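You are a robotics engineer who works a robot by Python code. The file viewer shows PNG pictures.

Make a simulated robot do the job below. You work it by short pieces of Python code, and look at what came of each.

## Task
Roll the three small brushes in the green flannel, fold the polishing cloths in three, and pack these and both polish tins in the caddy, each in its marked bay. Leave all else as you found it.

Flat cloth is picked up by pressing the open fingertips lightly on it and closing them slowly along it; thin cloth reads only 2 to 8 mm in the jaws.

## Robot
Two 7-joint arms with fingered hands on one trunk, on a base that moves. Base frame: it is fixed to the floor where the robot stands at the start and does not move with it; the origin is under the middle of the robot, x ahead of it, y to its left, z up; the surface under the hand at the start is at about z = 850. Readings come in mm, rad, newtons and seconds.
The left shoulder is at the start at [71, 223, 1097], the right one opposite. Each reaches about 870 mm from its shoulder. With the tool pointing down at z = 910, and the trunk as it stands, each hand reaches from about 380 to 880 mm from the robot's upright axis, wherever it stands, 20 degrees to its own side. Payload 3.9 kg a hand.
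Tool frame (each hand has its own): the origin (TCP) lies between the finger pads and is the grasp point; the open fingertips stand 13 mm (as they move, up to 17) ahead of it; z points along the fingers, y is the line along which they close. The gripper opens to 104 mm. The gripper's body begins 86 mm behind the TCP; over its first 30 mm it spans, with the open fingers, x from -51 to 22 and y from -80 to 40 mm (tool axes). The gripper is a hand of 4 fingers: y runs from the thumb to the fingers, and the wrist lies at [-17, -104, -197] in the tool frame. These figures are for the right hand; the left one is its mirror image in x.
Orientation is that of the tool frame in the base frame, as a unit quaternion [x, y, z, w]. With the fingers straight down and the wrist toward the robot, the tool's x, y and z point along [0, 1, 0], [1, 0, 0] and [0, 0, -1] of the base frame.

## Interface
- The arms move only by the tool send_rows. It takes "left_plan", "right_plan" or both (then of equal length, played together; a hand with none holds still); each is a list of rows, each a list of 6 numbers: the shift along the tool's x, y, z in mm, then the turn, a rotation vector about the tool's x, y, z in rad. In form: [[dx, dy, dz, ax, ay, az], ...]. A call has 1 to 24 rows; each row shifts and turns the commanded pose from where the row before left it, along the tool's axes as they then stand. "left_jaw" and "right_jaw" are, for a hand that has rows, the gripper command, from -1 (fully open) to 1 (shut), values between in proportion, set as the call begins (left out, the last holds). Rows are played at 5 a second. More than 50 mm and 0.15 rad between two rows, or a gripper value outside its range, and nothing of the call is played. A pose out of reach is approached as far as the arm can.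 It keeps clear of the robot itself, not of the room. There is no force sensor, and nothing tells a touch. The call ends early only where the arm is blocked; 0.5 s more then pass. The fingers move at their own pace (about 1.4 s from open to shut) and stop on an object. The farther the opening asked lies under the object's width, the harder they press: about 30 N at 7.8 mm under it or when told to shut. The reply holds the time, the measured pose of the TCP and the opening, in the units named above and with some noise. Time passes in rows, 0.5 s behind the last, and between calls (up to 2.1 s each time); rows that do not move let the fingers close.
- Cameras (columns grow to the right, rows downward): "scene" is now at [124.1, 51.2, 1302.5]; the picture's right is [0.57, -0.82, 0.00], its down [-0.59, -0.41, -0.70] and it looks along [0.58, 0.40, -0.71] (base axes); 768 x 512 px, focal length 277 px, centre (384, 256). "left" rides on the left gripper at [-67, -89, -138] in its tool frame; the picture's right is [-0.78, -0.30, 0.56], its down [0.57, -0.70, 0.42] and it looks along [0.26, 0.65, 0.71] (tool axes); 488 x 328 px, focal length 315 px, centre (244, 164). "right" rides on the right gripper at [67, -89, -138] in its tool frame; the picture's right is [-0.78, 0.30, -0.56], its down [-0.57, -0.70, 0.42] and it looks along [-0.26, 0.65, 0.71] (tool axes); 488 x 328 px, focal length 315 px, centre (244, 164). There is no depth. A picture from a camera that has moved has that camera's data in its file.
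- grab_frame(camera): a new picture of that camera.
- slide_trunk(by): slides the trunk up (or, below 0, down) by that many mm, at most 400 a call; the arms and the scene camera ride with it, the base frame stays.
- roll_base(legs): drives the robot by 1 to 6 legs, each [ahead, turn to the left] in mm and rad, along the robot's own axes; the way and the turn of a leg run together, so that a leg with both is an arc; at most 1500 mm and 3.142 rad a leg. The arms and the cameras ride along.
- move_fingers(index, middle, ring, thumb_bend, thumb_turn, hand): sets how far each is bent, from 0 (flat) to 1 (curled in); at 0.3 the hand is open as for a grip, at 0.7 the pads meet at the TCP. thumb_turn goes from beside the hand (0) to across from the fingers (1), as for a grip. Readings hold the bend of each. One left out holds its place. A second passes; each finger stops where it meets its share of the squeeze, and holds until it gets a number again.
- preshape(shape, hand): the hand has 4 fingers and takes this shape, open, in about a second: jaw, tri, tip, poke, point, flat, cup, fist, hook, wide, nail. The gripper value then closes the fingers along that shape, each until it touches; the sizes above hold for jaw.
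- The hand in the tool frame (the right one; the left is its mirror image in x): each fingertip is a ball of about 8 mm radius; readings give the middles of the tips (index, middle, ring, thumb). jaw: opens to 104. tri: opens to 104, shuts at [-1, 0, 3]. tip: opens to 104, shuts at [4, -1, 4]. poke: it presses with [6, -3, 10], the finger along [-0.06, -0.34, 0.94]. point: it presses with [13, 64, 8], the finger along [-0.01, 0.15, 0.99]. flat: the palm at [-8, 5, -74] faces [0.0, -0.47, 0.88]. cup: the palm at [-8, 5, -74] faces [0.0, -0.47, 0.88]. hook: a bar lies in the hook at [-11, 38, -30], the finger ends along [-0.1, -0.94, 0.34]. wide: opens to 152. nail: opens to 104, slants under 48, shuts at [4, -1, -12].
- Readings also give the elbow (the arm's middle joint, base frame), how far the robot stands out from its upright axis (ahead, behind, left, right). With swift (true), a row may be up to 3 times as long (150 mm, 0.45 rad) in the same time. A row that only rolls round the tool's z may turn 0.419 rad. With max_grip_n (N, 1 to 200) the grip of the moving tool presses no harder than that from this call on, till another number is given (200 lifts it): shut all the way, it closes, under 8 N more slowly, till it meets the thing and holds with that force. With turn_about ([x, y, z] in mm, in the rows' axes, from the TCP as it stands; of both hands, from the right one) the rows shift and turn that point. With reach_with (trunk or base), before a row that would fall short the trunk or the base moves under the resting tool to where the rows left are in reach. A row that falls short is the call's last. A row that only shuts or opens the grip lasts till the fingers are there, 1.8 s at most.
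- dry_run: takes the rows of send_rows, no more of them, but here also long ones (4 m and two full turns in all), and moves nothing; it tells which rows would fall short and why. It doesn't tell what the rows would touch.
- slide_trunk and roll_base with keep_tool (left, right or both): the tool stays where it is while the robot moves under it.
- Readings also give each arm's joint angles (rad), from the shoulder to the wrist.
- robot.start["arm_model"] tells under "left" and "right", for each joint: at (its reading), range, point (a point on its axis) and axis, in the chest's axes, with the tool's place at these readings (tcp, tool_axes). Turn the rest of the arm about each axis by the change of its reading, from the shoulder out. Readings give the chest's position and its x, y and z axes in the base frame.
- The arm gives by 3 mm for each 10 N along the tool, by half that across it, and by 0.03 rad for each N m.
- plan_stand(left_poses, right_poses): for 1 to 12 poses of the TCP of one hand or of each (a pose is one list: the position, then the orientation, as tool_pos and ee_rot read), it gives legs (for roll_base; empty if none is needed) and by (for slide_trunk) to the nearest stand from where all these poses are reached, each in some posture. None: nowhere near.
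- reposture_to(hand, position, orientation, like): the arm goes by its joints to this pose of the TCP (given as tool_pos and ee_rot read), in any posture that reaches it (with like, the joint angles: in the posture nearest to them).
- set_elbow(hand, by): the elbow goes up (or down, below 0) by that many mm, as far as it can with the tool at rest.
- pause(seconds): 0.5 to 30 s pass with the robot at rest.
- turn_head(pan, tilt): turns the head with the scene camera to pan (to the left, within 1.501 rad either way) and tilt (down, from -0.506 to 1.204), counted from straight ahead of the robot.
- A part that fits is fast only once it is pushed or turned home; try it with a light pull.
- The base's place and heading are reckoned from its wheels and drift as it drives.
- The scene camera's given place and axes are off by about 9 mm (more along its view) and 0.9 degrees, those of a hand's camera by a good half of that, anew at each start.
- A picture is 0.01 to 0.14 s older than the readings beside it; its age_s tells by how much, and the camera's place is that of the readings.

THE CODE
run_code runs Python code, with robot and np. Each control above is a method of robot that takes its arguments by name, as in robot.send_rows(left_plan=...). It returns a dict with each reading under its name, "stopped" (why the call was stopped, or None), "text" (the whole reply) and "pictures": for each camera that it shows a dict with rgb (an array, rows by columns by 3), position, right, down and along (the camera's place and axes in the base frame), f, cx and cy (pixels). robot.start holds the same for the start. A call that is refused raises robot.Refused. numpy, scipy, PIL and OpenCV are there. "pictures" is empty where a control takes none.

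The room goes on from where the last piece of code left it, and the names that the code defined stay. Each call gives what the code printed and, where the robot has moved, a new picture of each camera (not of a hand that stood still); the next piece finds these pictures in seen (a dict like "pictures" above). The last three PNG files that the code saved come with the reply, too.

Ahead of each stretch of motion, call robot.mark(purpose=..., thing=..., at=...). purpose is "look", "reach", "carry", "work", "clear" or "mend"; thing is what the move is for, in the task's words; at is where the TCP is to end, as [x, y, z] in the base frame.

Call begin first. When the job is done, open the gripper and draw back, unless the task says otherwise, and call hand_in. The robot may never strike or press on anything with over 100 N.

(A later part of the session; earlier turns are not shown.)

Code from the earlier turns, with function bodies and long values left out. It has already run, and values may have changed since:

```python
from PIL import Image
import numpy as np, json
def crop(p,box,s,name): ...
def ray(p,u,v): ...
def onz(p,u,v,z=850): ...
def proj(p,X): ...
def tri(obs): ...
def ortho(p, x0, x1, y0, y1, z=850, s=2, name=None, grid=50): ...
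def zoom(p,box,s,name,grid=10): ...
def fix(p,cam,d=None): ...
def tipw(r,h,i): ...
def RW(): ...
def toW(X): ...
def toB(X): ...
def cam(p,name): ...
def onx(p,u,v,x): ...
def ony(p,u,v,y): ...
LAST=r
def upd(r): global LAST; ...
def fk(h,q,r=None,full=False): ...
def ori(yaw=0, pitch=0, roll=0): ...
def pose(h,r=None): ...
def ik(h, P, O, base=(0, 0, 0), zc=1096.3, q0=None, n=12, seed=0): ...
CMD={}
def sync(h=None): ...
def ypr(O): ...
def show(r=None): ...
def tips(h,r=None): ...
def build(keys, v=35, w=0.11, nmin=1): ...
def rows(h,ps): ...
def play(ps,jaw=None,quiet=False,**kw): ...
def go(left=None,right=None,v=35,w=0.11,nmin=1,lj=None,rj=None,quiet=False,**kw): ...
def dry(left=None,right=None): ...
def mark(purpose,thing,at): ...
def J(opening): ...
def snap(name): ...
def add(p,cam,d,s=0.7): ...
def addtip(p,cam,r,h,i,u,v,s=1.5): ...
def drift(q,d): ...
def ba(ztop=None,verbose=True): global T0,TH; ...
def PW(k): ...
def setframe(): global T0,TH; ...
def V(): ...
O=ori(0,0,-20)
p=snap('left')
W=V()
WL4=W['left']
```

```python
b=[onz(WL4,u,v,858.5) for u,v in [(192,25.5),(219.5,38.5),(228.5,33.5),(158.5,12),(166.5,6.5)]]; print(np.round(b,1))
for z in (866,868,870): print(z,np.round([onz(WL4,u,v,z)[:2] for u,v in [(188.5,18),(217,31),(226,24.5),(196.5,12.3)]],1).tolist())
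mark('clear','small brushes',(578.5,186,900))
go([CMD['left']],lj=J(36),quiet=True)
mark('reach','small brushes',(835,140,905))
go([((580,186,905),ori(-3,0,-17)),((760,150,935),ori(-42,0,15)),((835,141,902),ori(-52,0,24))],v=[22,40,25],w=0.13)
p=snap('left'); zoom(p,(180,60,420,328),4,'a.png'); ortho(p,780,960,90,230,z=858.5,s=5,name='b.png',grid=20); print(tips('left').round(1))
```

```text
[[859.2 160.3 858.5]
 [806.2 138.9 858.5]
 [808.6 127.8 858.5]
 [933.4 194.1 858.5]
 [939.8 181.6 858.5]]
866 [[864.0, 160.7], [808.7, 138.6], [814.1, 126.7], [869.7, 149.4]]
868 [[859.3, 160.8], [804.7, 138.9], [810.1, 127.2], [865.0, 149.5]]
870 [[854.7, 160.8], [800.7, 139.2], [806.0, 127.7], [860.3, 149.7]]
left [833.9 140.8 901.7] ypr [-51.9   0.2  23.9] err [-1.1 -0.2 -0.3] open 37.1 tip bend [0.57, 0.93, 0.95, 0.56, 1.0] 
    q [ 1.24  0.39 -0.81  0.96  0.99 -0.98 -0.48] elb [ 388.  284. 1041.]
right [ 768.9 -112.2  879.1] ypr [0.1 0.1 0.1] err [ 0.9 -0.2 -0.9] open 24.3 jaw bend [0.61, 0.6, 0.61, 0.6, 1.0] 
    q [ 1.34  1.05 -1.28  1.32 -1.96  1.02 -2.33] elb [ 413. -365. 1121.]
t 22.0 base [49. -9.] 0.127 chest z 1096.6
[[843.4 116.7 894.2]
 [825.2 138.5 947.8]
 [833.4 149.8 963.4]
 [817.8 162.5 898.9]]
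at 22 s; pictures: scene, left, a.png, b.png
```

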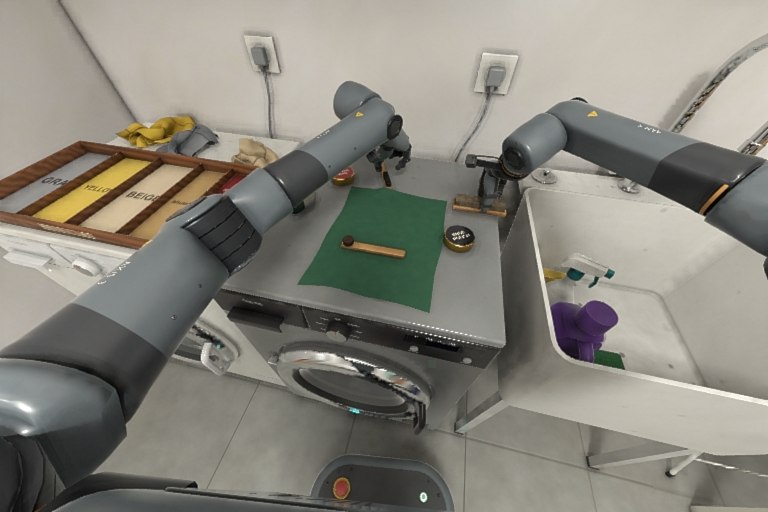

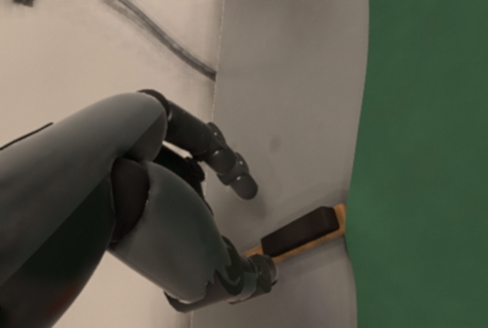

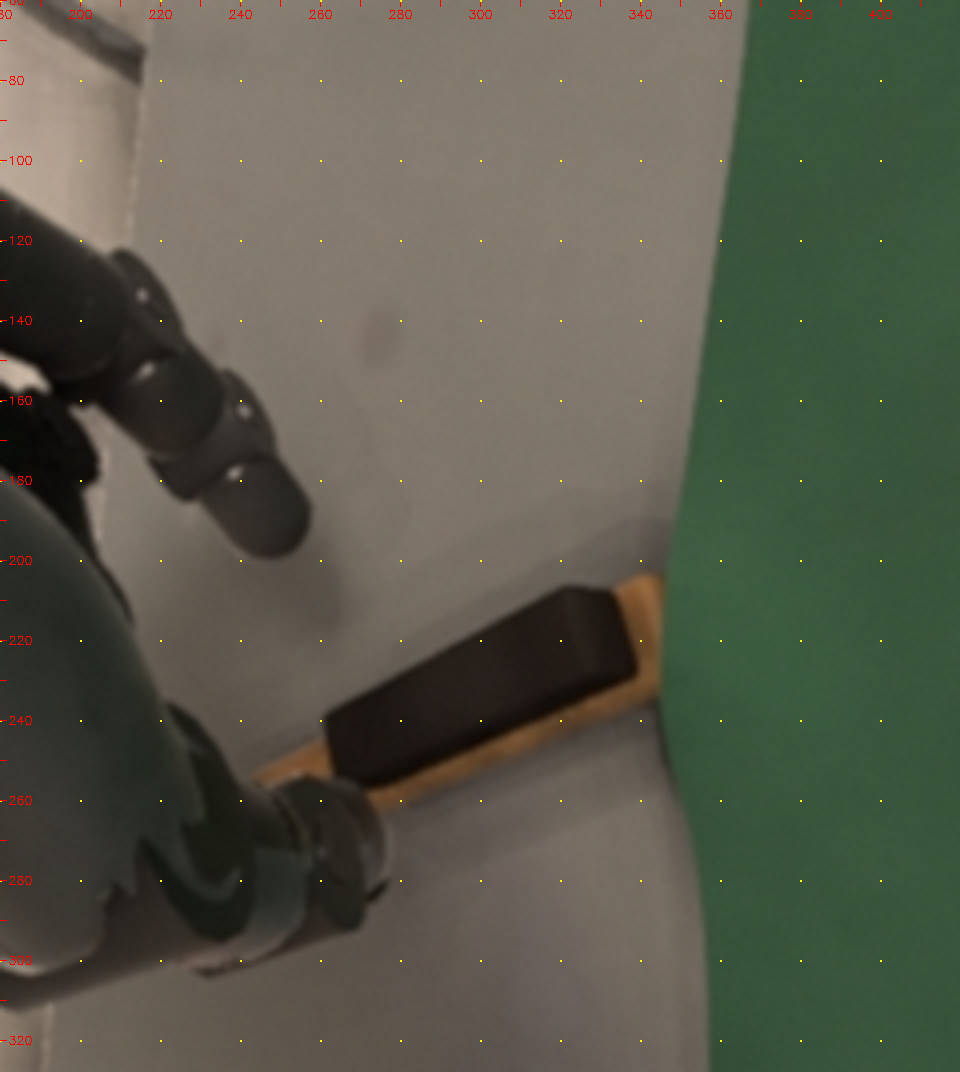

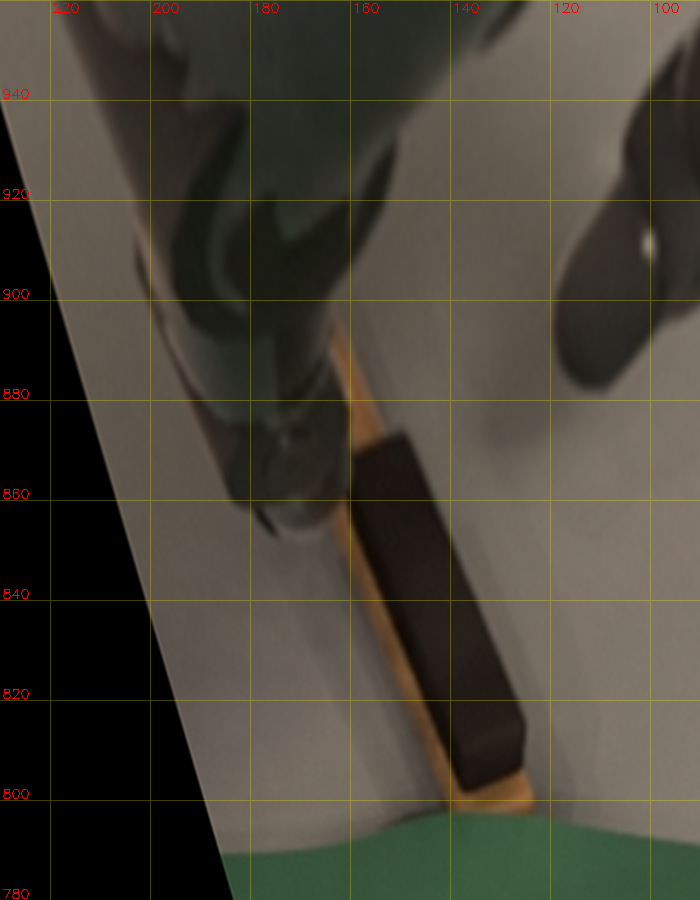

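```python
O=ori(-50,8,24)
tt=np.array([[-7.9,13.5,3.5],[1.4,-16.5,2.5]]); d=O.apply(tt); print(d.round(1),np.degrees(np.arctan2(*(d[0]-d[1])[1::-1])))
T=np.array([843,147.7,863.5])-d.mean(0)+[1,0,0]; print(T)
mark('reach','small brushes',T)
go([(T+[0,0,12],O),(T,O)],v=[14,8],lj=J(32),quiet=True)
go([CMD['left']],lj=J(2),max_grip_n=14); print(tips('left').round(1))
mark('carry','small brushes',T+[10,5,40])
go([(T+[12,5,3],O),(T+[8,3,35],O)],v=[7,16])
p=snap('left'); zoom(p,(180,60,420,328),4,'a.png')
```

```text
[[  3.9 -14.8  -4.7]
 [ -7.8  14.3  -3.8]] -68.16211075981333
[845.97014196 147.9591234  867.72657021]
left [845.2 148.3 867.2] ypr [-50.    7.9  24.1] err [-0.8  0.4 -0.5] open 13.4 tip bend [0.68, 0.96, 0.98, 0.66, 1.0] 
    q [ 1.15  0.39 -0.78  0.96  1.02 -0.82 -0.56] elb [ 377.  294. 1014.]
right [ 769.  -112.4  879. ] ypr [ 0.1 -0.   0. ] err [ 1.  -0.4 -1. ] open 24.3 jaw bend [0.61, 0.6, 0.61, 0.6, 1.0] 
    q [ 1.34  1.05 -1.28  1.32 -1.96  1.02 -2.33] elb [ 413. -365. 1121.]
t 25.2 base [49. -9.] 0.127 chest z 1096.6
[[848.7 134.8 862.3]
 [830.7 149.  917. ]
 [838.4 162.4 931.5]
 [840.6 158.8 864.4]]
left [852.9 149.2 902.3] ypr [-50.    7.9  24.1] err [-1.1 -1.8 -0.4] open 11.7 tip bend [0.68, 1.0, 1.0, 0.67, 1.0] 
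    q [ 1.22  0.4  -0.75  0.92  1.05 -0.86 -0.58] elb [ 385.  290. 1034.]
right [ 769.  -112.5  879.1] ypr [ 0.1 -0.   0. ] err [ 1.  -0.5 -0.9] open 23.8 jaw bend [0.6, 0.6, 0.6, 0.6, 1.0] 
    q [ 1.34  1.05 -1.28  1.32 -1.96  1.02 -2.33] elb [ 413. -365. 1121.]
t 26.6 base [49. -9.] 0.127 chest z 1096.6
at 27 s; pictures: scene, left, a.png
```

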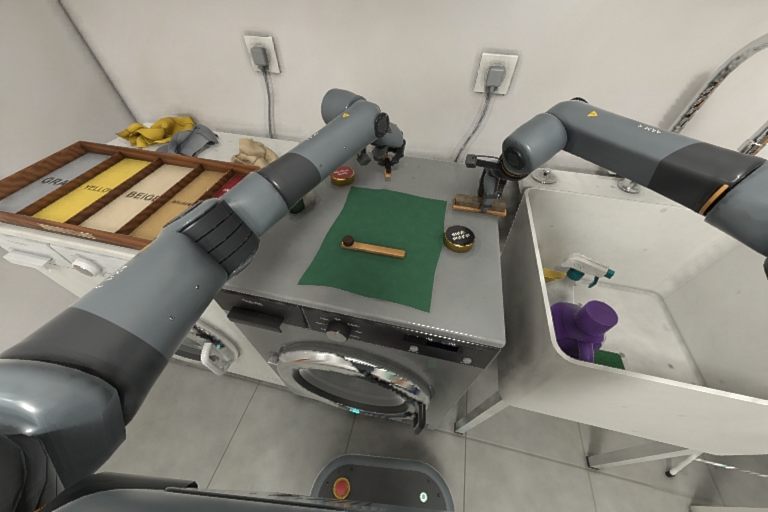

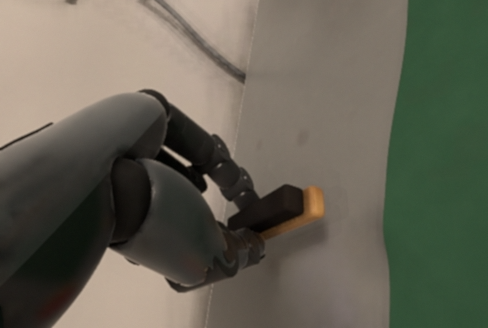

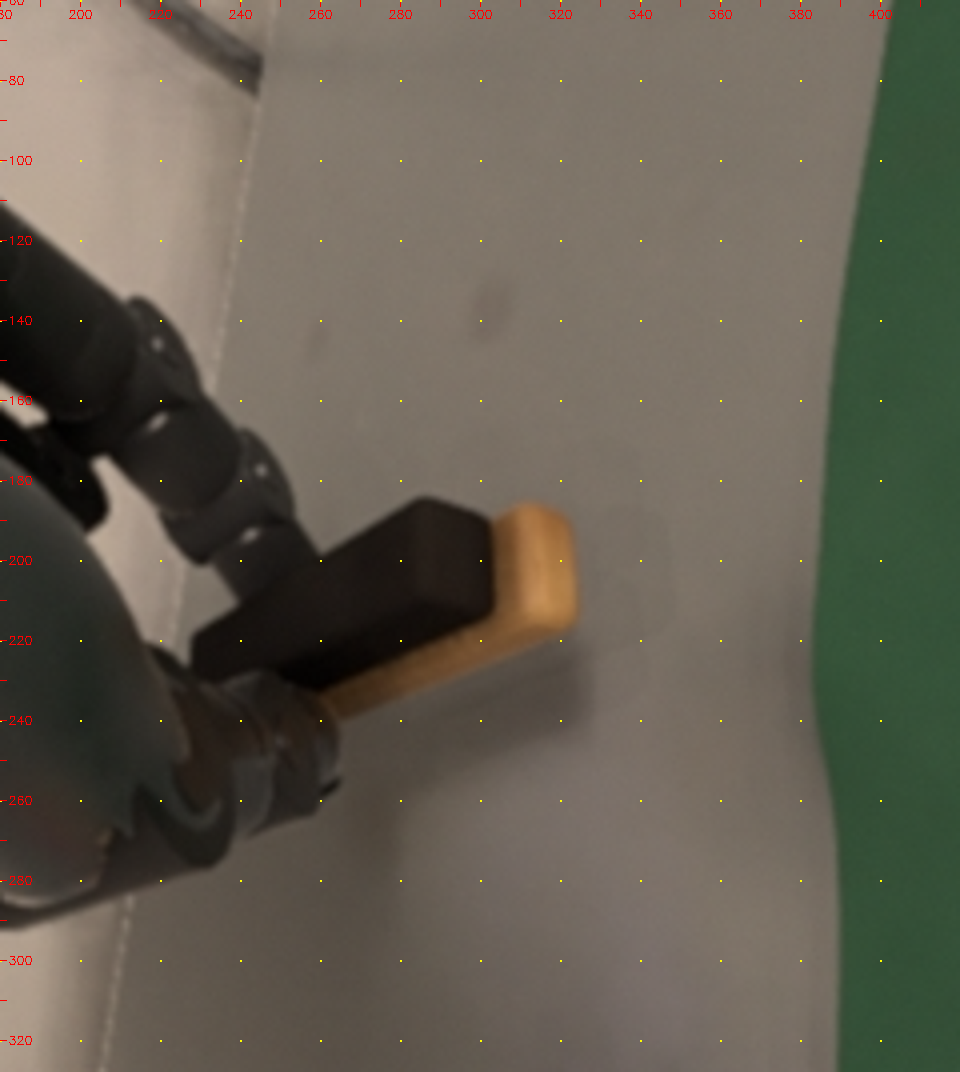

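```python
mark('carry','small brushes',(571.5,61,878))
O=ori(15.5,8,24)
dry([((700,105,925),ori(-15,8,24)),((571.5,61,888),O)])
go([((720,110,922),ori(-18,8,24)),((580,64,905),O),((571.5,61,886),O)],v=[40,35,14],w=0.13)
p=snap('left'); zoom(p,(130,60,420,328),4,'a.png'); ortho(p,520,640,-20,200,z=869,s=5,name='b.png',grid=20); print(tips('left').round(1))
zoom(snap('scene'),(300,200,460,300),8,'c.png')
```

```text
every row is in reach
left [569.9  59.8 886.5] ypr [15.6  8.1 23.9] err [-1.6 -1.2  0.5] open 11.6 tip bend [0.68, 1.0, 1.0, 0.67, 1.0] 
    q [ 0.62 -0.03 -0.83  1.73 -0.46 -2.    0.7 ] elb [279. 196. 871.]
right [ 768.9 -112.6  879.1] ypr [ 0.1 -0.1  0.1] err [ 0.9 -0.6 -0.9] open 23.8 jaw bend [0.6, 0.6, 0.6, 0.6, 1.0] 
    q [ 1.34  1.05 -1.28  1.32 -1.96  1.02 -2.33] elb [ 418. -364. 1123.]
t 29.5 base [49. -9.] 0.127 chest z 1096.8
[[583.7  57.3 881.7]
 [564.   44.6 942.8]
 [556.5  58.7 956. ]
 [558.2  56.9 881.9]]
at 30 s; pictures: scene, left, a.png, b.png, c.png
```

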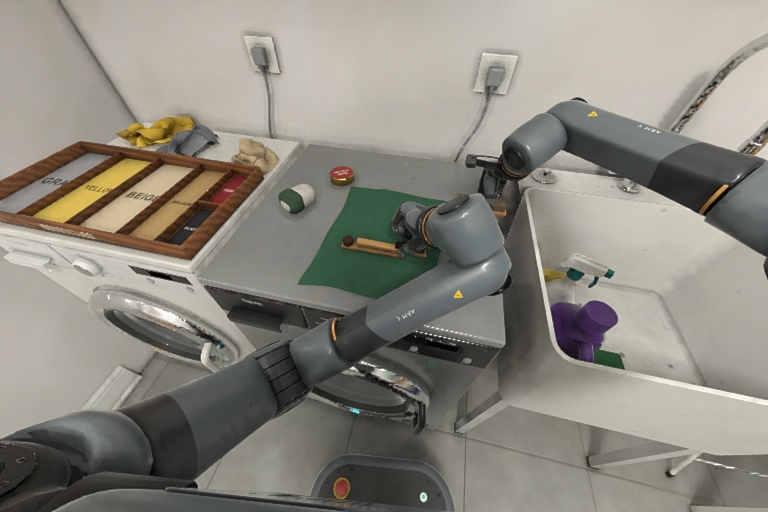

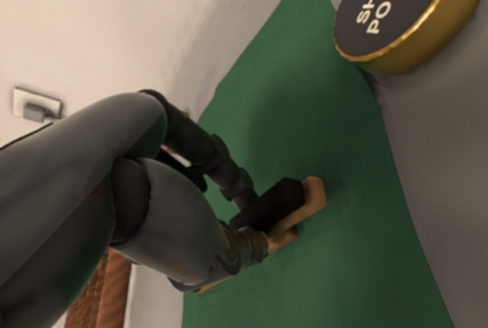

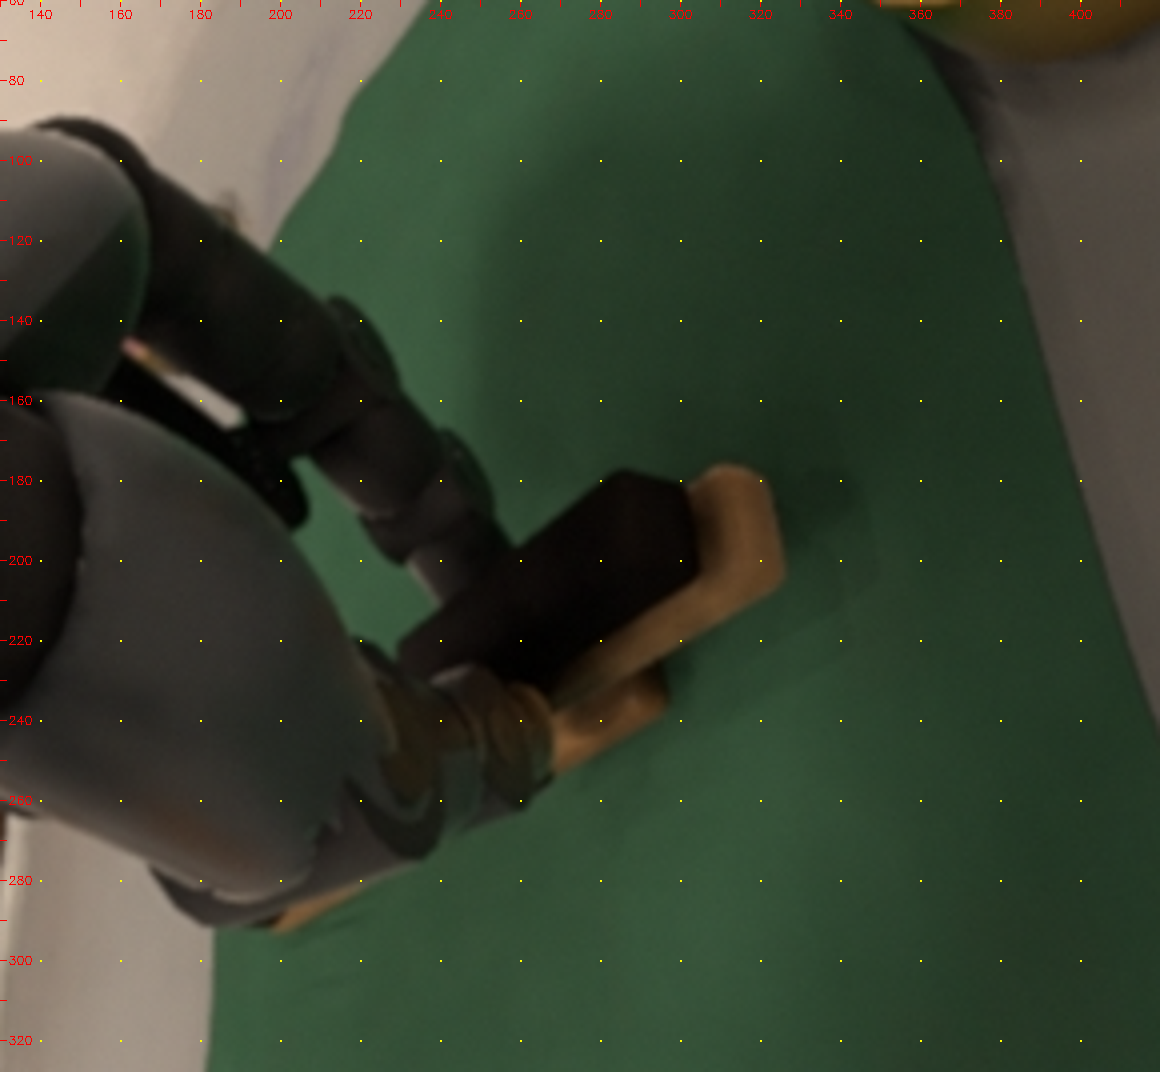

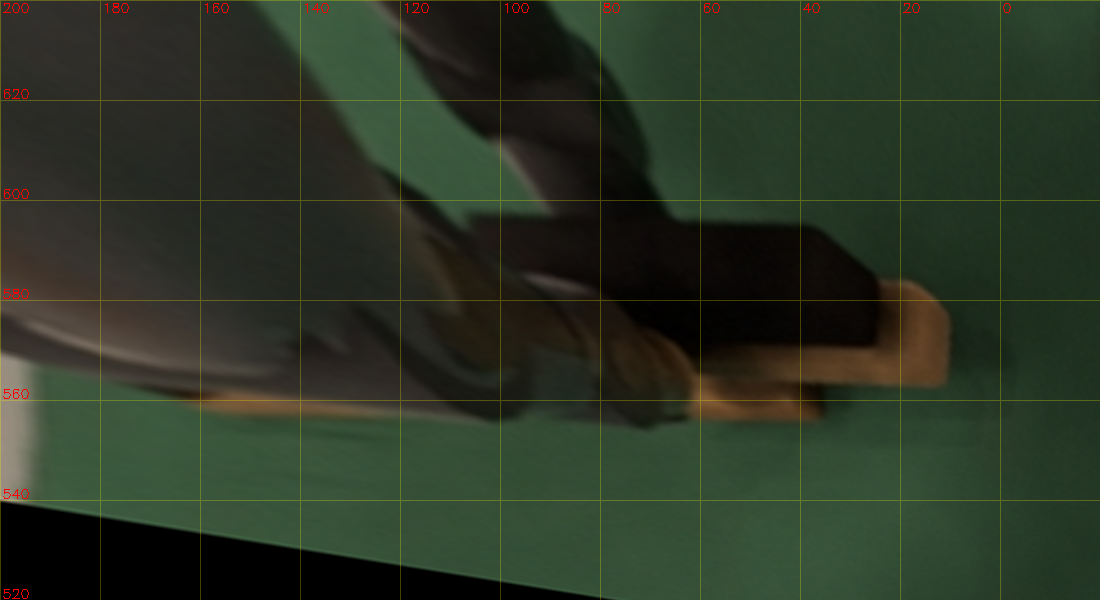

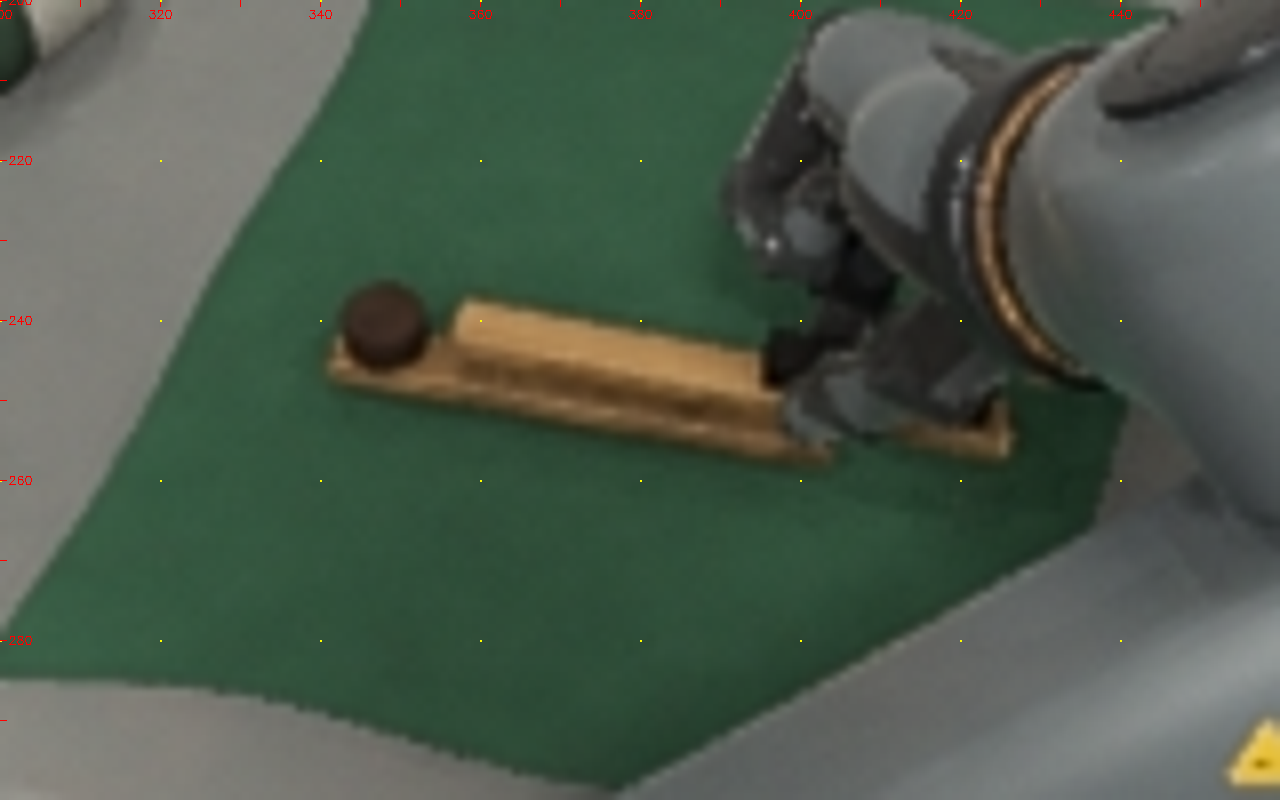

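```python
p=snap('scene'); print(onz(p,357.6,240.2,878).round(1),onz(p,348,240.3,873).round(1),onz(p,403,257.5,853).round(1),onz(p,425.5,257,870).round(1))
O=ori(15.5,8,24)
go([((572.5,62,877),O)],v=6,quiet=True)
mark('clear','small brushes',(560,150,950))
go([CMD['left']],lj=J(30))
go([((571,60,912),O),((520,230,960),ori(-15,0,0))],v=[18,40],w=0.13)
zoom(snap('scene'),(300,200,460,300),8,'c.png')
```

```text
[574.2 154.6 878. ] [574.  176.2 873. ] [569.1  54.3 853. ] [566.   8. 870.]
left [572.2  60.7 876.3] ypr [15.4  8.  24. ] err [-0.3 -1.3 -0.7] open 31.7 tip bend [0.59, 0.93, 0.96, 0.58, 1.0] 
    q [ 0.61 -0.02 -0.84  1.72 -0.46 -1.98  0.71] elb [274. 203. 868.]
right [ 769.  -112.5  879.1] ypr [ 0.1 -0.   0. ] err [ 1.  -0.5 -0.9] open 23.8 jaw bend [0.6, 0.6, 0.6, 0.6, 1.0] 
    q [ 1.34  1.05 -1.28  1.32 -1.96  1.02 -2.33] elb [ 416. -361. 1123.]
t 31.9 base [49. -9.] 0.127 chest z 1096.8
left [538.8 161.6 953.8] ypr [-7.8  0.5  6. ] err [ 18.8 -68.4  -6.2] open 32.0 tip bend [0.59, 0.93, 0.95, 0.58, 1.0] 
    q [ 0.48 -0.17 -0.28  2.18 -0.22 -2.01  0.  ] elb [249. 179. 857.]
right [ 768.9 -112.3  879.1] ypr [0.1 0.1 0.1] err [ 0.9 -0.3 -0.9] open 23.8 jaw bend [0.6, 0.6, 0.6, 0.6, 1.0] 
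    q [ 1.34  1.05 -1.28  1.32 -1.96  1.02 -2.33] elb [ 415. -362. 1122.]
t 34.2 base [49. -9.] 0.127 chest z 1097.0
at 34 s; pictures: scene, left, c.png
```

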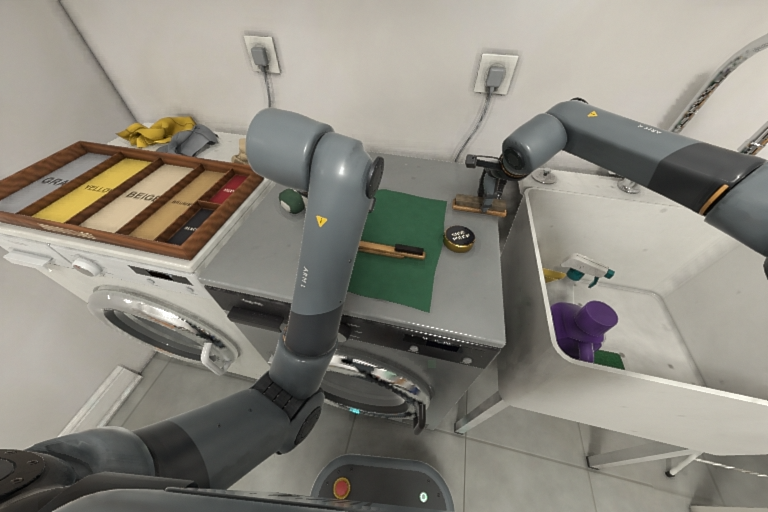

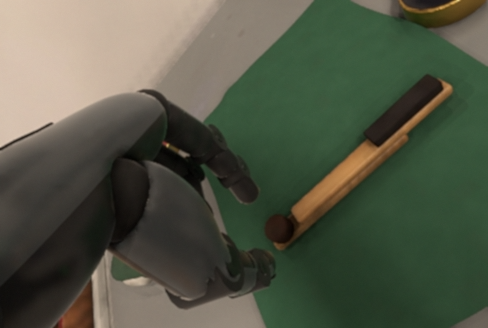

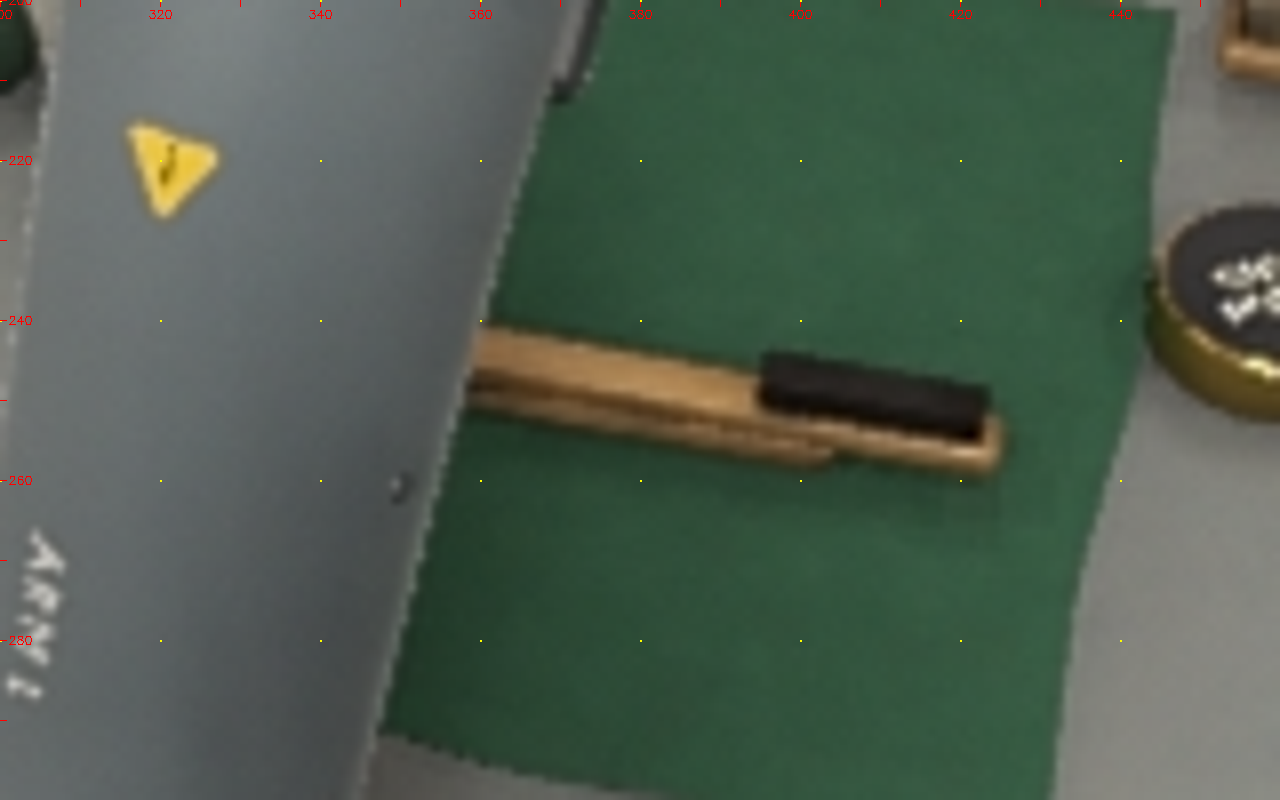

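```python
print(LAST['text'][:600]); print([k for k in LAST])
sync('left')
W=V(); ortho(W['left'],520,640,-20,200,z=869,s=5,name='b.png',grid=20)
BASE=(49,-9,0.127)
def best(h,P,O,zc,sgn,base=None):
    s=[(m,q,e) for q,e,m in ik(h,P,O,base=base or BASE,zc=zc,n=24) if q[5]*sgn>0 and q[0]>-0.6]
    s.sort(key=lambda a:-a[0])
    print(h,P,zc,[(round(m,2),q.round(1).tolist(),e.round().tolist()) for m,q,e in s[:2]])
for zc in (1097,1200):
    best('left',(480,205,866),ori(-15),zc,-1); best('left',(765,200,866),ori(-15),zc,-1); best('left',(560,205,960),ori(-15),zc,-1)
    best('right',(475,25,866),ori(15),zc,1); best('right',(765,15,866),ori(15),zc,1)
```

```text
time_s: 34.2
left_tool_pos: [446.8, 342.3, 953.8]
left_ee_rot: [0.622, 0.781, 0.036, -0.038]
left_opening: 32.0
left_shape: tip
left_bend: [0.59, 0.93, 0.95, 0.58, 1.0]
left_fingertips: [[-9.0, 22.7, 3.3], [10.4, -3.0, -46.1], [30.0, -7.1, -54.3], [-0.4, -24.0, 3.5]]
left_joint angles: [0.478, -0.166, -0.283, 2.182, -0.218, -2.011, 0.005]
left_elbow: [170.1, 256.2, 856.6]
left hand out of reach, approached as far as the arm can: row 8 (row 8: the arm would meet the robot's body; short by 44.0 mm and 0.105 rad)
right_tool_pos: [759.0, 167.5, 879.1]
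right_ee_rot: [0.567, 0.823, 0.001, 0.0]
right
['stopped', 'text', 'time_s', 'left_tool_pos', 'left_ee_rot', 'left_opening', 'left_shape', 'left_bend', 'left_fingertips', 'left_joint angles', 'left_elbow', 'left hand out of reach, approached as far as the arm can', 'right_tool_pos', 'right_ee_rot', 'right_opening', 'right_shape', 'right_bend', 'right_fingertips', 'right_joint angles', 'right_elbow', "left joints allow a turn about the tool's z of", 'trunk travel left (down, up)', 'robot x, y, heading', 'stands out', 'chest position', 'chest axes', 'head pan, tilt', 'pictures']
left (480, 205, 866) 1097 [(np.float64(0.09), [0.1, 0.1, -0.2, 2.4, 0.2, -1.8, -0.0], [142.0, 238.0, 811.0]), (np.float64(0.07), [0.1, 0.2, -0.3, 2.4, 0.2, -1.8, 0.1], [139.0, 270.0, 815.0])]
left (765, 200, 866) 1097 [(np.float64(0.72), [0.9, 0.4, -0.4, 1.3, 0.6, -1.3, 0.2], [340.0, 311.0, 958.0]), (np.float64(0.55), [0.9, 0.2, -0.1, 1.2, 0.4, -1.4, -0.0], [342.0, 253.0, 938.0])]
left (560, 205, 960) 1097 [(np.float64(0.25), [0.6, 0.8, -0.3, 2.3, 0.8, -1.7, 0.6], [243.0, 421.0, 944.0]), (np.float64(0.17), [0.5, 0.5, -0.2, 2.2, 0.7, -1.8, 0.4], [255.0, 365.0, 900.0])]
right (475, 25, 866) 1097 [(np.float64(0.27), [1.3, 1.0, -1.2, 2.2, -2.2, 1.4, -1.7], [420.0, -356.0, 1110.0]), (np.float64(0.26), [1.1, 1.0, -1.1, 2.2, -2.3, 1.5, -1.8], [414.0, -360.0, 1068.0])]
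right (765, 15, 866) 1097 [(np.float64(0.56), [1.7, 0.7, -1.8, 1.1, -1.6, 0.7, -2.4], [447.0, -264.0, 1174.0]), (np.float64(0.43), [1.2, 0.7, -1.0, 1.1, -2.1, 1.1, -2.6], [443.0, -287.0, 1061.0])]
left (480, 205, 866) 1200 [(np.float64(0.23), [-0.2, -0.0, -0.3, 2.3, 0.0, -1.5, -0.2], [74.0, 200.0, 911.0]), (np.float64(0.22), [-0.2, 0.1, -0.3, 2.3, 0.1, -1.5, -0.1], [70.0, 236.0, 911.0])]
left (765, 200, 866) 1200 [(np.float64(1.04), [1.0, 0.6, -1.1, 1.2, 0.9, -0.8, 0.4], [338.0, 359.0, 1099.0]), (np.float64(0.58), [0.8, 0.2, -0.3, 1.1, 0.4, -1.1, 0.0], [322.0, 262.0, 1018.0])]
left (560, 205, 960) 1200 [(np.float64(0.33), [0.3, 0.4, -0.3, 2.2, 0.4, -1.6, 0.2], [194.0, 326.0, 948.0]), (np.float64(0.33), [0.3, 0.4, -0.3, 2.2, 0.4, -1.6, 0.2], [193.0, 332.0, 951.0])]
right (475, 25, 866) 1200 [(np.float64(0.32), [1.1, 0.9, -1.3, 2.2, -2.5, 1.4, -1.7], [412.0, -352.0, 1142.0]), (np.float64(0.24), [0.8, 0.9, -1.1, 2.2, -2.6, 1.4, -1.9], [385.0, -362.0, 1090.0])]
right (765, 15, 866) 1200 [(np.float64(0.59), [1.4, 0.6, -1.6, 1.0, -1.9, 0.7, -2.4], [452.0, -260.0, 1192.0]), (np.float64(0.43), [1.1, 0.6, -1.0, 1.0, -2.3, 0.9, -2.6], [432.0, -273.0, 1113.0])]
at 34 s; pictures: b.png
```

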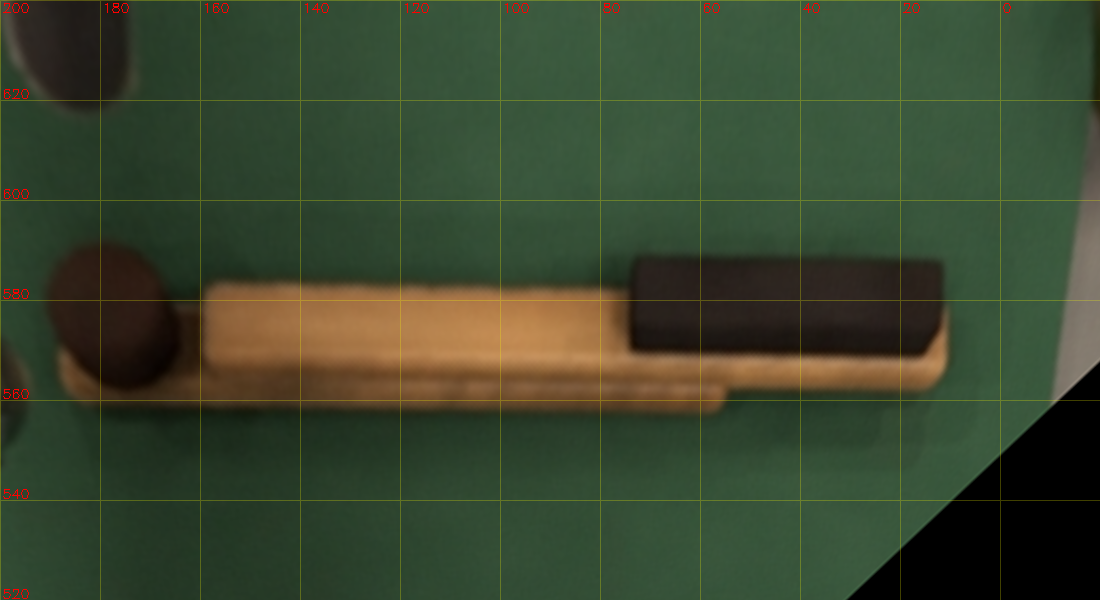

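```python
def play(ps,jaw=None,quiet=False,**kw):
    hs=list(ps); n=len(ps[hs[0]]); jaw=jaw or {}
    for i in range(0,n,24):
        a={h+'_plan':rows(h,ps[h][i:i+24]) for h in hs}
        if i==0: a.update({h+'_jaw':float(jaw[h]) for h in jaw})
        r=upd(robot.send_rows(**a,**kw))
        bad=[l for l in r['text'].split('\n') if 'out of reach' in l or 'short' in l]
        if r['stopped'] or bad:
            print('STOPPED:',r['stopped'],bad); 
            for h in hs: sync(h)
            show(); raise RuntimeError('stopped')
        for h in hs: CMD[h]=ps[h][i:i+24][-1]
    if not quiet: show()
    return r
mark('carry','small brushes',(603.5,104,881.5))
r=upd(robot.slide_trunk(by=80)); sync(); show()
r=upd(robot.set_elbow(hand='left',by=130)); sync(); show(); print([l for l in r['text'].split('\n') if 'elbow' in l])
```

```text
left [ 538.6  162.2 1034. ] ypr [-7.6  0.5  6.1] err [0. 0. 0.] open 32.0 tip bend [0.59, 0.93, 0.95, 0.58, 1.0] 
    q [ 0.48 -0.17 -0.28  2.18 -0.22 -2.01  0.  ] elb [249. 174. 934.]
right [ 767.6 -112.9  958.5] ypr [ 0.1 -0.   0. ] err [0. 0. 0.] open 23.8 jaw bend [0.6, 0.6, 0.6, 0.6, 1.0] 
    q [ 1.34  1.05 -1.27  1.33 -1.97  1.02 -2.33] elb [ 415. -361. 1203.]
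t 35.7 base [49. -9.] 0.127 chest z 1178.0
left [ 538.8  161.5 1032. ] ypr [-7.6  0.5  6.1] err [0. 0. 0.] open 32.0 tip bend [0.59, 0.93, 0.95, 0.58, 1.0] 
    q [ 0.48 -0.17 -0.28  2.18 -0.22 -2.01  0.  ] elb [248. 172. 937.]
right [ 766.8 -112.9  958.3] ypr [ 0.1 -0.   0. ] err [0. 0. 0.] open 23.8 jaw bend [0.6, 0.6, 0.6, 0.6, 1.0] 
    q [ 1.34  1.05 -1.27  1.33 -1.97  1.02 -2.33] elb [ 415. -361. 1203.]
t 36.2 base [49. -9.] 0.127 chest z 1178.0
['left_elbow: [171.0, 249.3, 937.3]', 'right_elbow: [515.7, -190.6, 1202.8]']
at 36 s; pictures: scene, right, left
```

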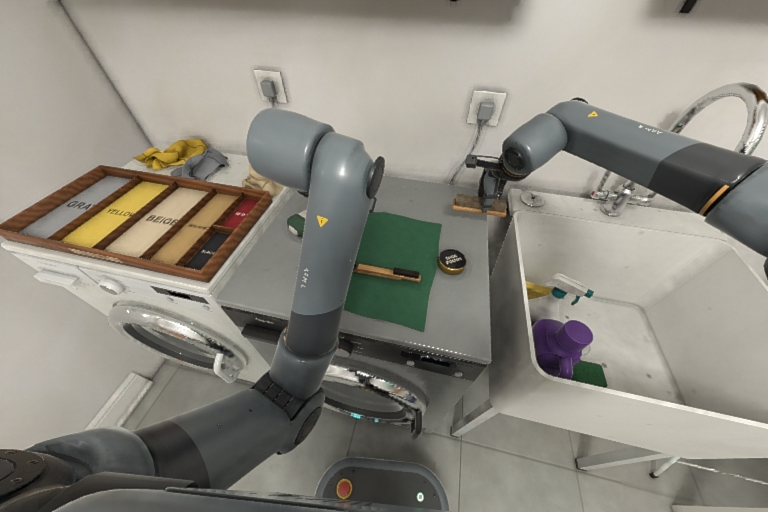

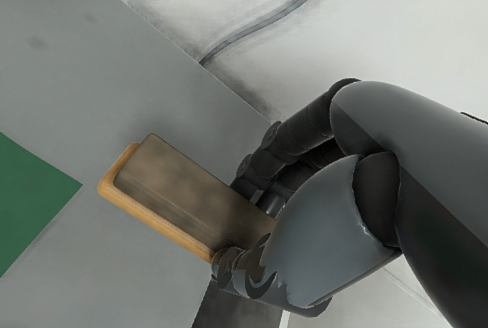

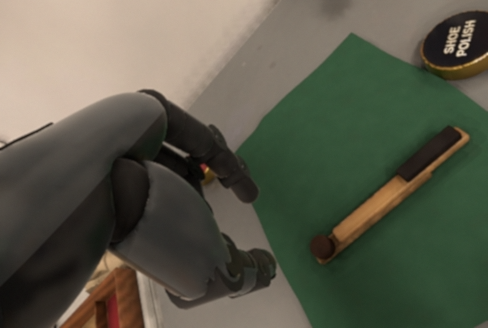

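```python
ZC=1178
def fam(h,P,O,sgn,zc=None,base=None,n=30):
    s=[(m,q,e) for q,e,m in ik(h,P,O,base=base or BASE,zc=zc or ZC,n=n) if q[5]*sgn>0 and q[0]>-0.6 and q[1]>0.1]
    s.sort(key=lambda a:a[2][2]); return s
def repo(h,P,O,like=None):
    kw={} if like is None else dict(like=[float(a) for a in like])
    r=upd(robot.reposture_to(hand=h,position=[float(a) for a in toB(P)],orientation=[float(a) for a in (RW()*O).as_quat()],**kw))
    CMD[h]=(np.array(P,float),O); show(); return r
P=(500,335,950);O=ori(-15)
s=fam('left',P,O,-1)
for m,q,e in s: print(round(m,2),q.round(2),e.round())
q=ik('left',P,O,base=BASE,zc=ZC,q0=[0.4,1.1,-0.4,2.2,1.1,-1.2,0.7],n=1)[0]; print(q)
mark('reach','green flannel',P)
r=repo('left',P,O,q[0])
```

```text
0.22 [ 0.12  0.37  0.14  2.3   0.61 -1.76 -0.09] [143. 336. 916.]
0.21 [ 0.1   0.44  0.12  2.3   0.66 -1.72 -0.04] [134. 353. 923.]
0.21 [ 0.09  0.48  0.11  2.31  0.69 -1.69 -0.02] [130. 362. 927.]
0.2 [ 0.08  0.52  0.1   2.31  0.72 -1.67  0.01] [125. 373. 932.]
0.2 [ 0.08  0.53  0.1   2.31  0.72 -1.66  0.01] [125. 374. 933.]
0.2 [ 0.06  0.63  0.08  2.32  0.78 -1.6   0.07] [115. 396. 947.]
0.18 [-0.02  1.05  0.    2.33  0.98 -1.29  0.29] [  84.  472. 1033.]
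0.11 [ 2.07  1.88 -2.45  2.38  1.06 -0.52  0.7 ] [ 100.  495. 1281.]
0.17 [-0.39  2.39 -0.1   2.29  0.86 -0.1   1.23] [ 137.  434. 1369.]
(array([-0.04841952,  1.39489819, -0.07201939,  2.34100451,  1.10605541,
       -1.0103284 ,  0.4353955 ]), array([  75.96208446,  506.13106672, 1124.24930433]), np.float64(0.17226549377222522))
left [500.2 334.1 949.3] ypr [-14.9  -0.1  -0.1] err [ 0.2 -0.9 -0.7] open 32.0 tip bend [0.59, 0.93, 0.95, 0.58, 1.0] 
    q [-0.04  1.38 -0.08  2.34  1.1  -1.02  0.44] elb [  77.  508. 1120.]
right [ 766.6 -113.   958.5] ypr [0.1 0.1 0.1] err [-0.2 -0.   0.2] open 23.8 jaw bend [0.6, 0.6, 0.6, 0.6, 1.0] 
    q [ 1.34  1.05 -1.27  1.32 -1.97  1.02 -2.33] elb [ 415. -361. 1203.]
t 39.3 base [49. -9.] 0.127 chest z 1177.3
at 39 s; pictures: scene, left
```

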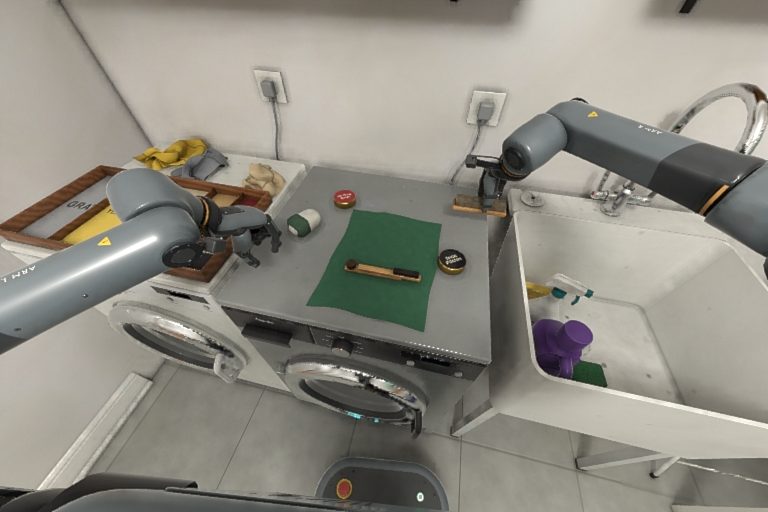

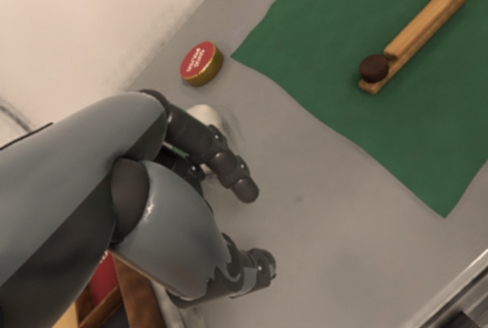

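```python
mark('carry','small brushes',(603.5,104,881.5))
O=ori(-1)
go(right=[((618,92,915),O),((604.5,104,892),O)],v=[40,16])
p=snap('right'); ortho(p,540,660,-20,200,z=869,s=5,name='b.png',grid=20); print(tips('right').round(1))
```

```text
left [500.7 334.5 949.3] ypr [-14.9  -0.2  -0.2] err [ 0.7 -0.5 -0.7] open 32.0 tip bend [0.59, 0.93, 0.95, 0.58, 1.0] 
    q [-0.03  1.38 -0.08  2.34  1.1  -1.02  0.44] elb [  76.  509. 1120.]
right [607.4 105.3 893.5] ypr [-0.9 -0.   0. ] err [2.9 1.3 1.5] open 24.9 jaw bend [0.61, 0.61, 0.61, 0.6, 1.0] 
    q [ 1.43  0.6  -1.39  1.57 -2.27  1.35 -1.63] elb [ 454. -240. 1176.]
t 41.9 base [49. -9.] 0.127 chest z 1177.4
[[626.7 113.2 889.3]
 [627.1  93.9 889.4]
 [626.9  74.3 893.4]
 [584.1 105.9 891.2]]
at 42 s; pictures: scene, right, b.png
```

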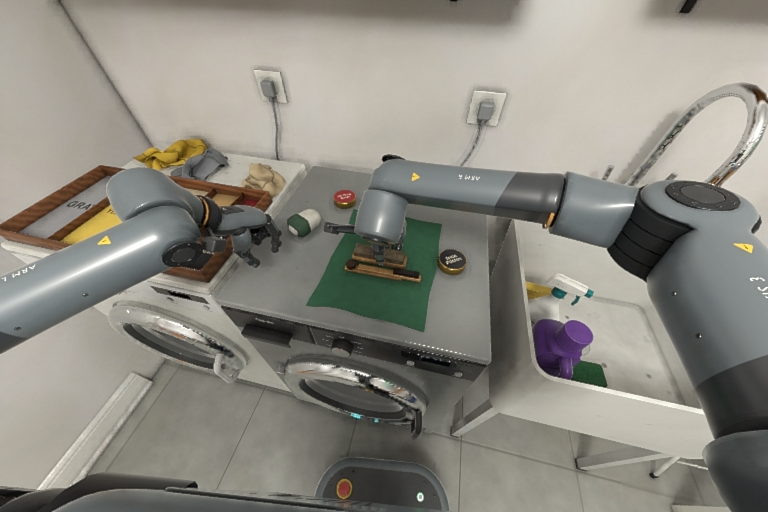

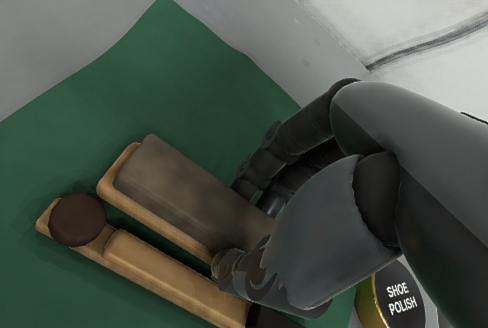

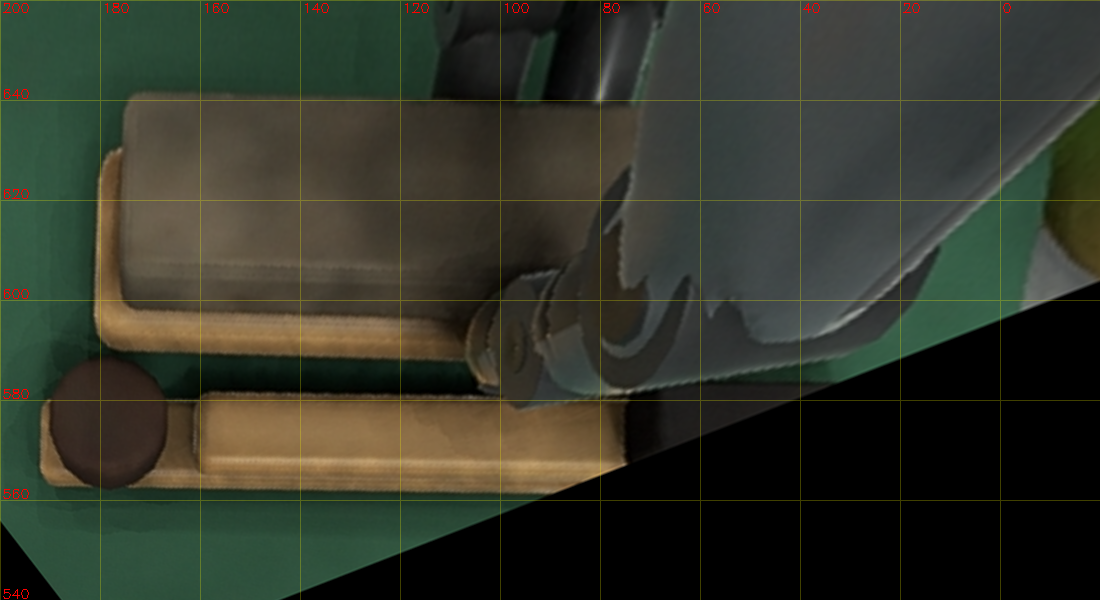

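```python
go(right=[((602,104,879.5),ori(-1))],v=7,quiet=True); print(pose('right')[0],tips('right').round(1))
mark('clear','small brushes',(602,104,915))
go(right=[CMD['right']],rj=J(40),quiet=True)
mark('reach','green flannel',(485,22,890))
r=upd(robot.preshape(shape='jaw',hand='left'))
Lk=[((498,315,940),ori(-15)),((488,208,885),ori(-15))]; Rk=[((598,100,915),ori(1)),((482,24,885),ori(12))]
dry(Lk,Rk)
go(Lk,Rk,v=[18,32],lj=J(34),rj=J(36))
print(tips('left').round(1),tips('right').round(1))
```

```text
[603.04093558 104.91579599 881.3       ] [[622.4 112.8 877.1]
 [622.8  93.5 877.2]
 [622.5  73.9 881.3]
 [580.5 104.1 878.4]]
every row is in reach
left [487.8 207.3 884.9] ypr [-14.9  -0.1  -0.1] err [-0.2 -0.7 -0.1] open 34.7 jaw bend [0.58, 0.57, 0.57, 0.57, 1.0] 
    q [ 0.2   1.09 -0.61  2.42  0.56 -1.18  0.74] elb [ 128.  479. 1037.]
right [482.9  25.2 886.4] ypr [11.9  0.3  0.4] err [0.9 1.2 1.4] open 37.0 jaw bend [0.56, 0.56, 0.56, 0.55, 1.0] 
    q [ 1.37  0.95 -1.45  2.19 -2.36  1.32 -1.54] elb [ 428. -335. 1193.]
t 47.1 base [49. -9.] 0.127 chest z 1177.4
[[509.2 192.7 880.6]
 [514.8 211.9 881.3]
 [520.7 232.1 884.1]
 [463.8 214.3 882.3]] [[506.8  39.5 882.5]
 [511.3  19.4 882.4]
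 [514.5  -1.6 886.3]
 [456.2  19.6 883.4]]
at 47 s; pictures: scene, right, left
```

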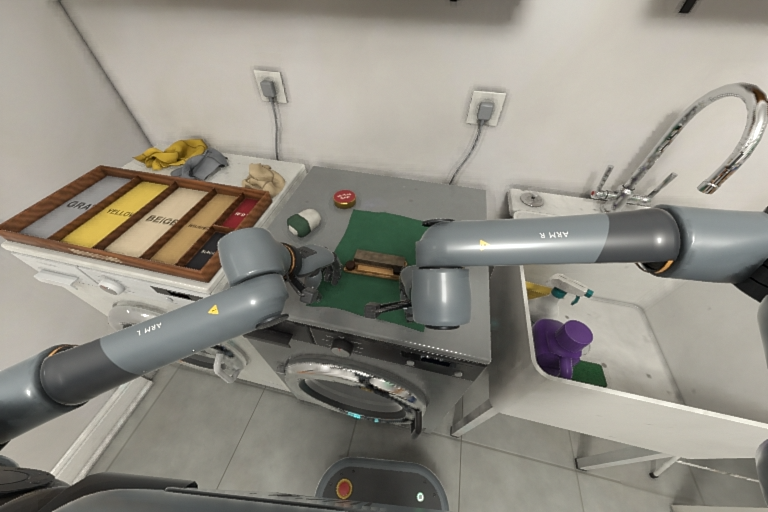

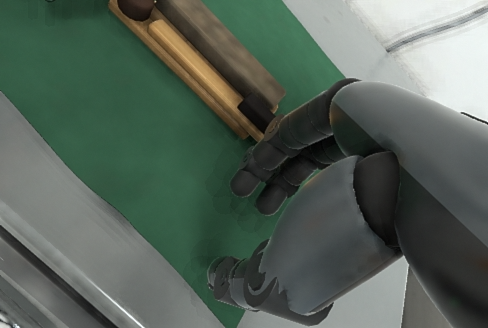

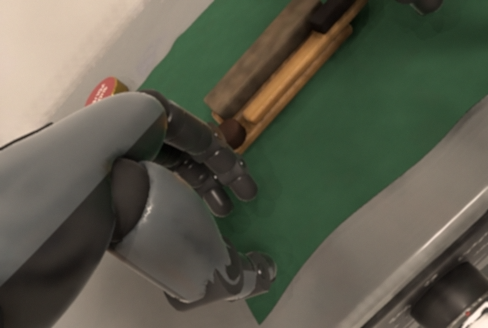

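```python
W=V()
a=ortho(W['left'],420,640,100,280,z=852,s=4,grid=20); b=ortho(W['right'],420,640,-40,140,z=852,s=4,grid=20)
Image.fromarray(np.hstack([a,b])).save('a.png')
```

```text
at 47 s; pictures: a.png
```

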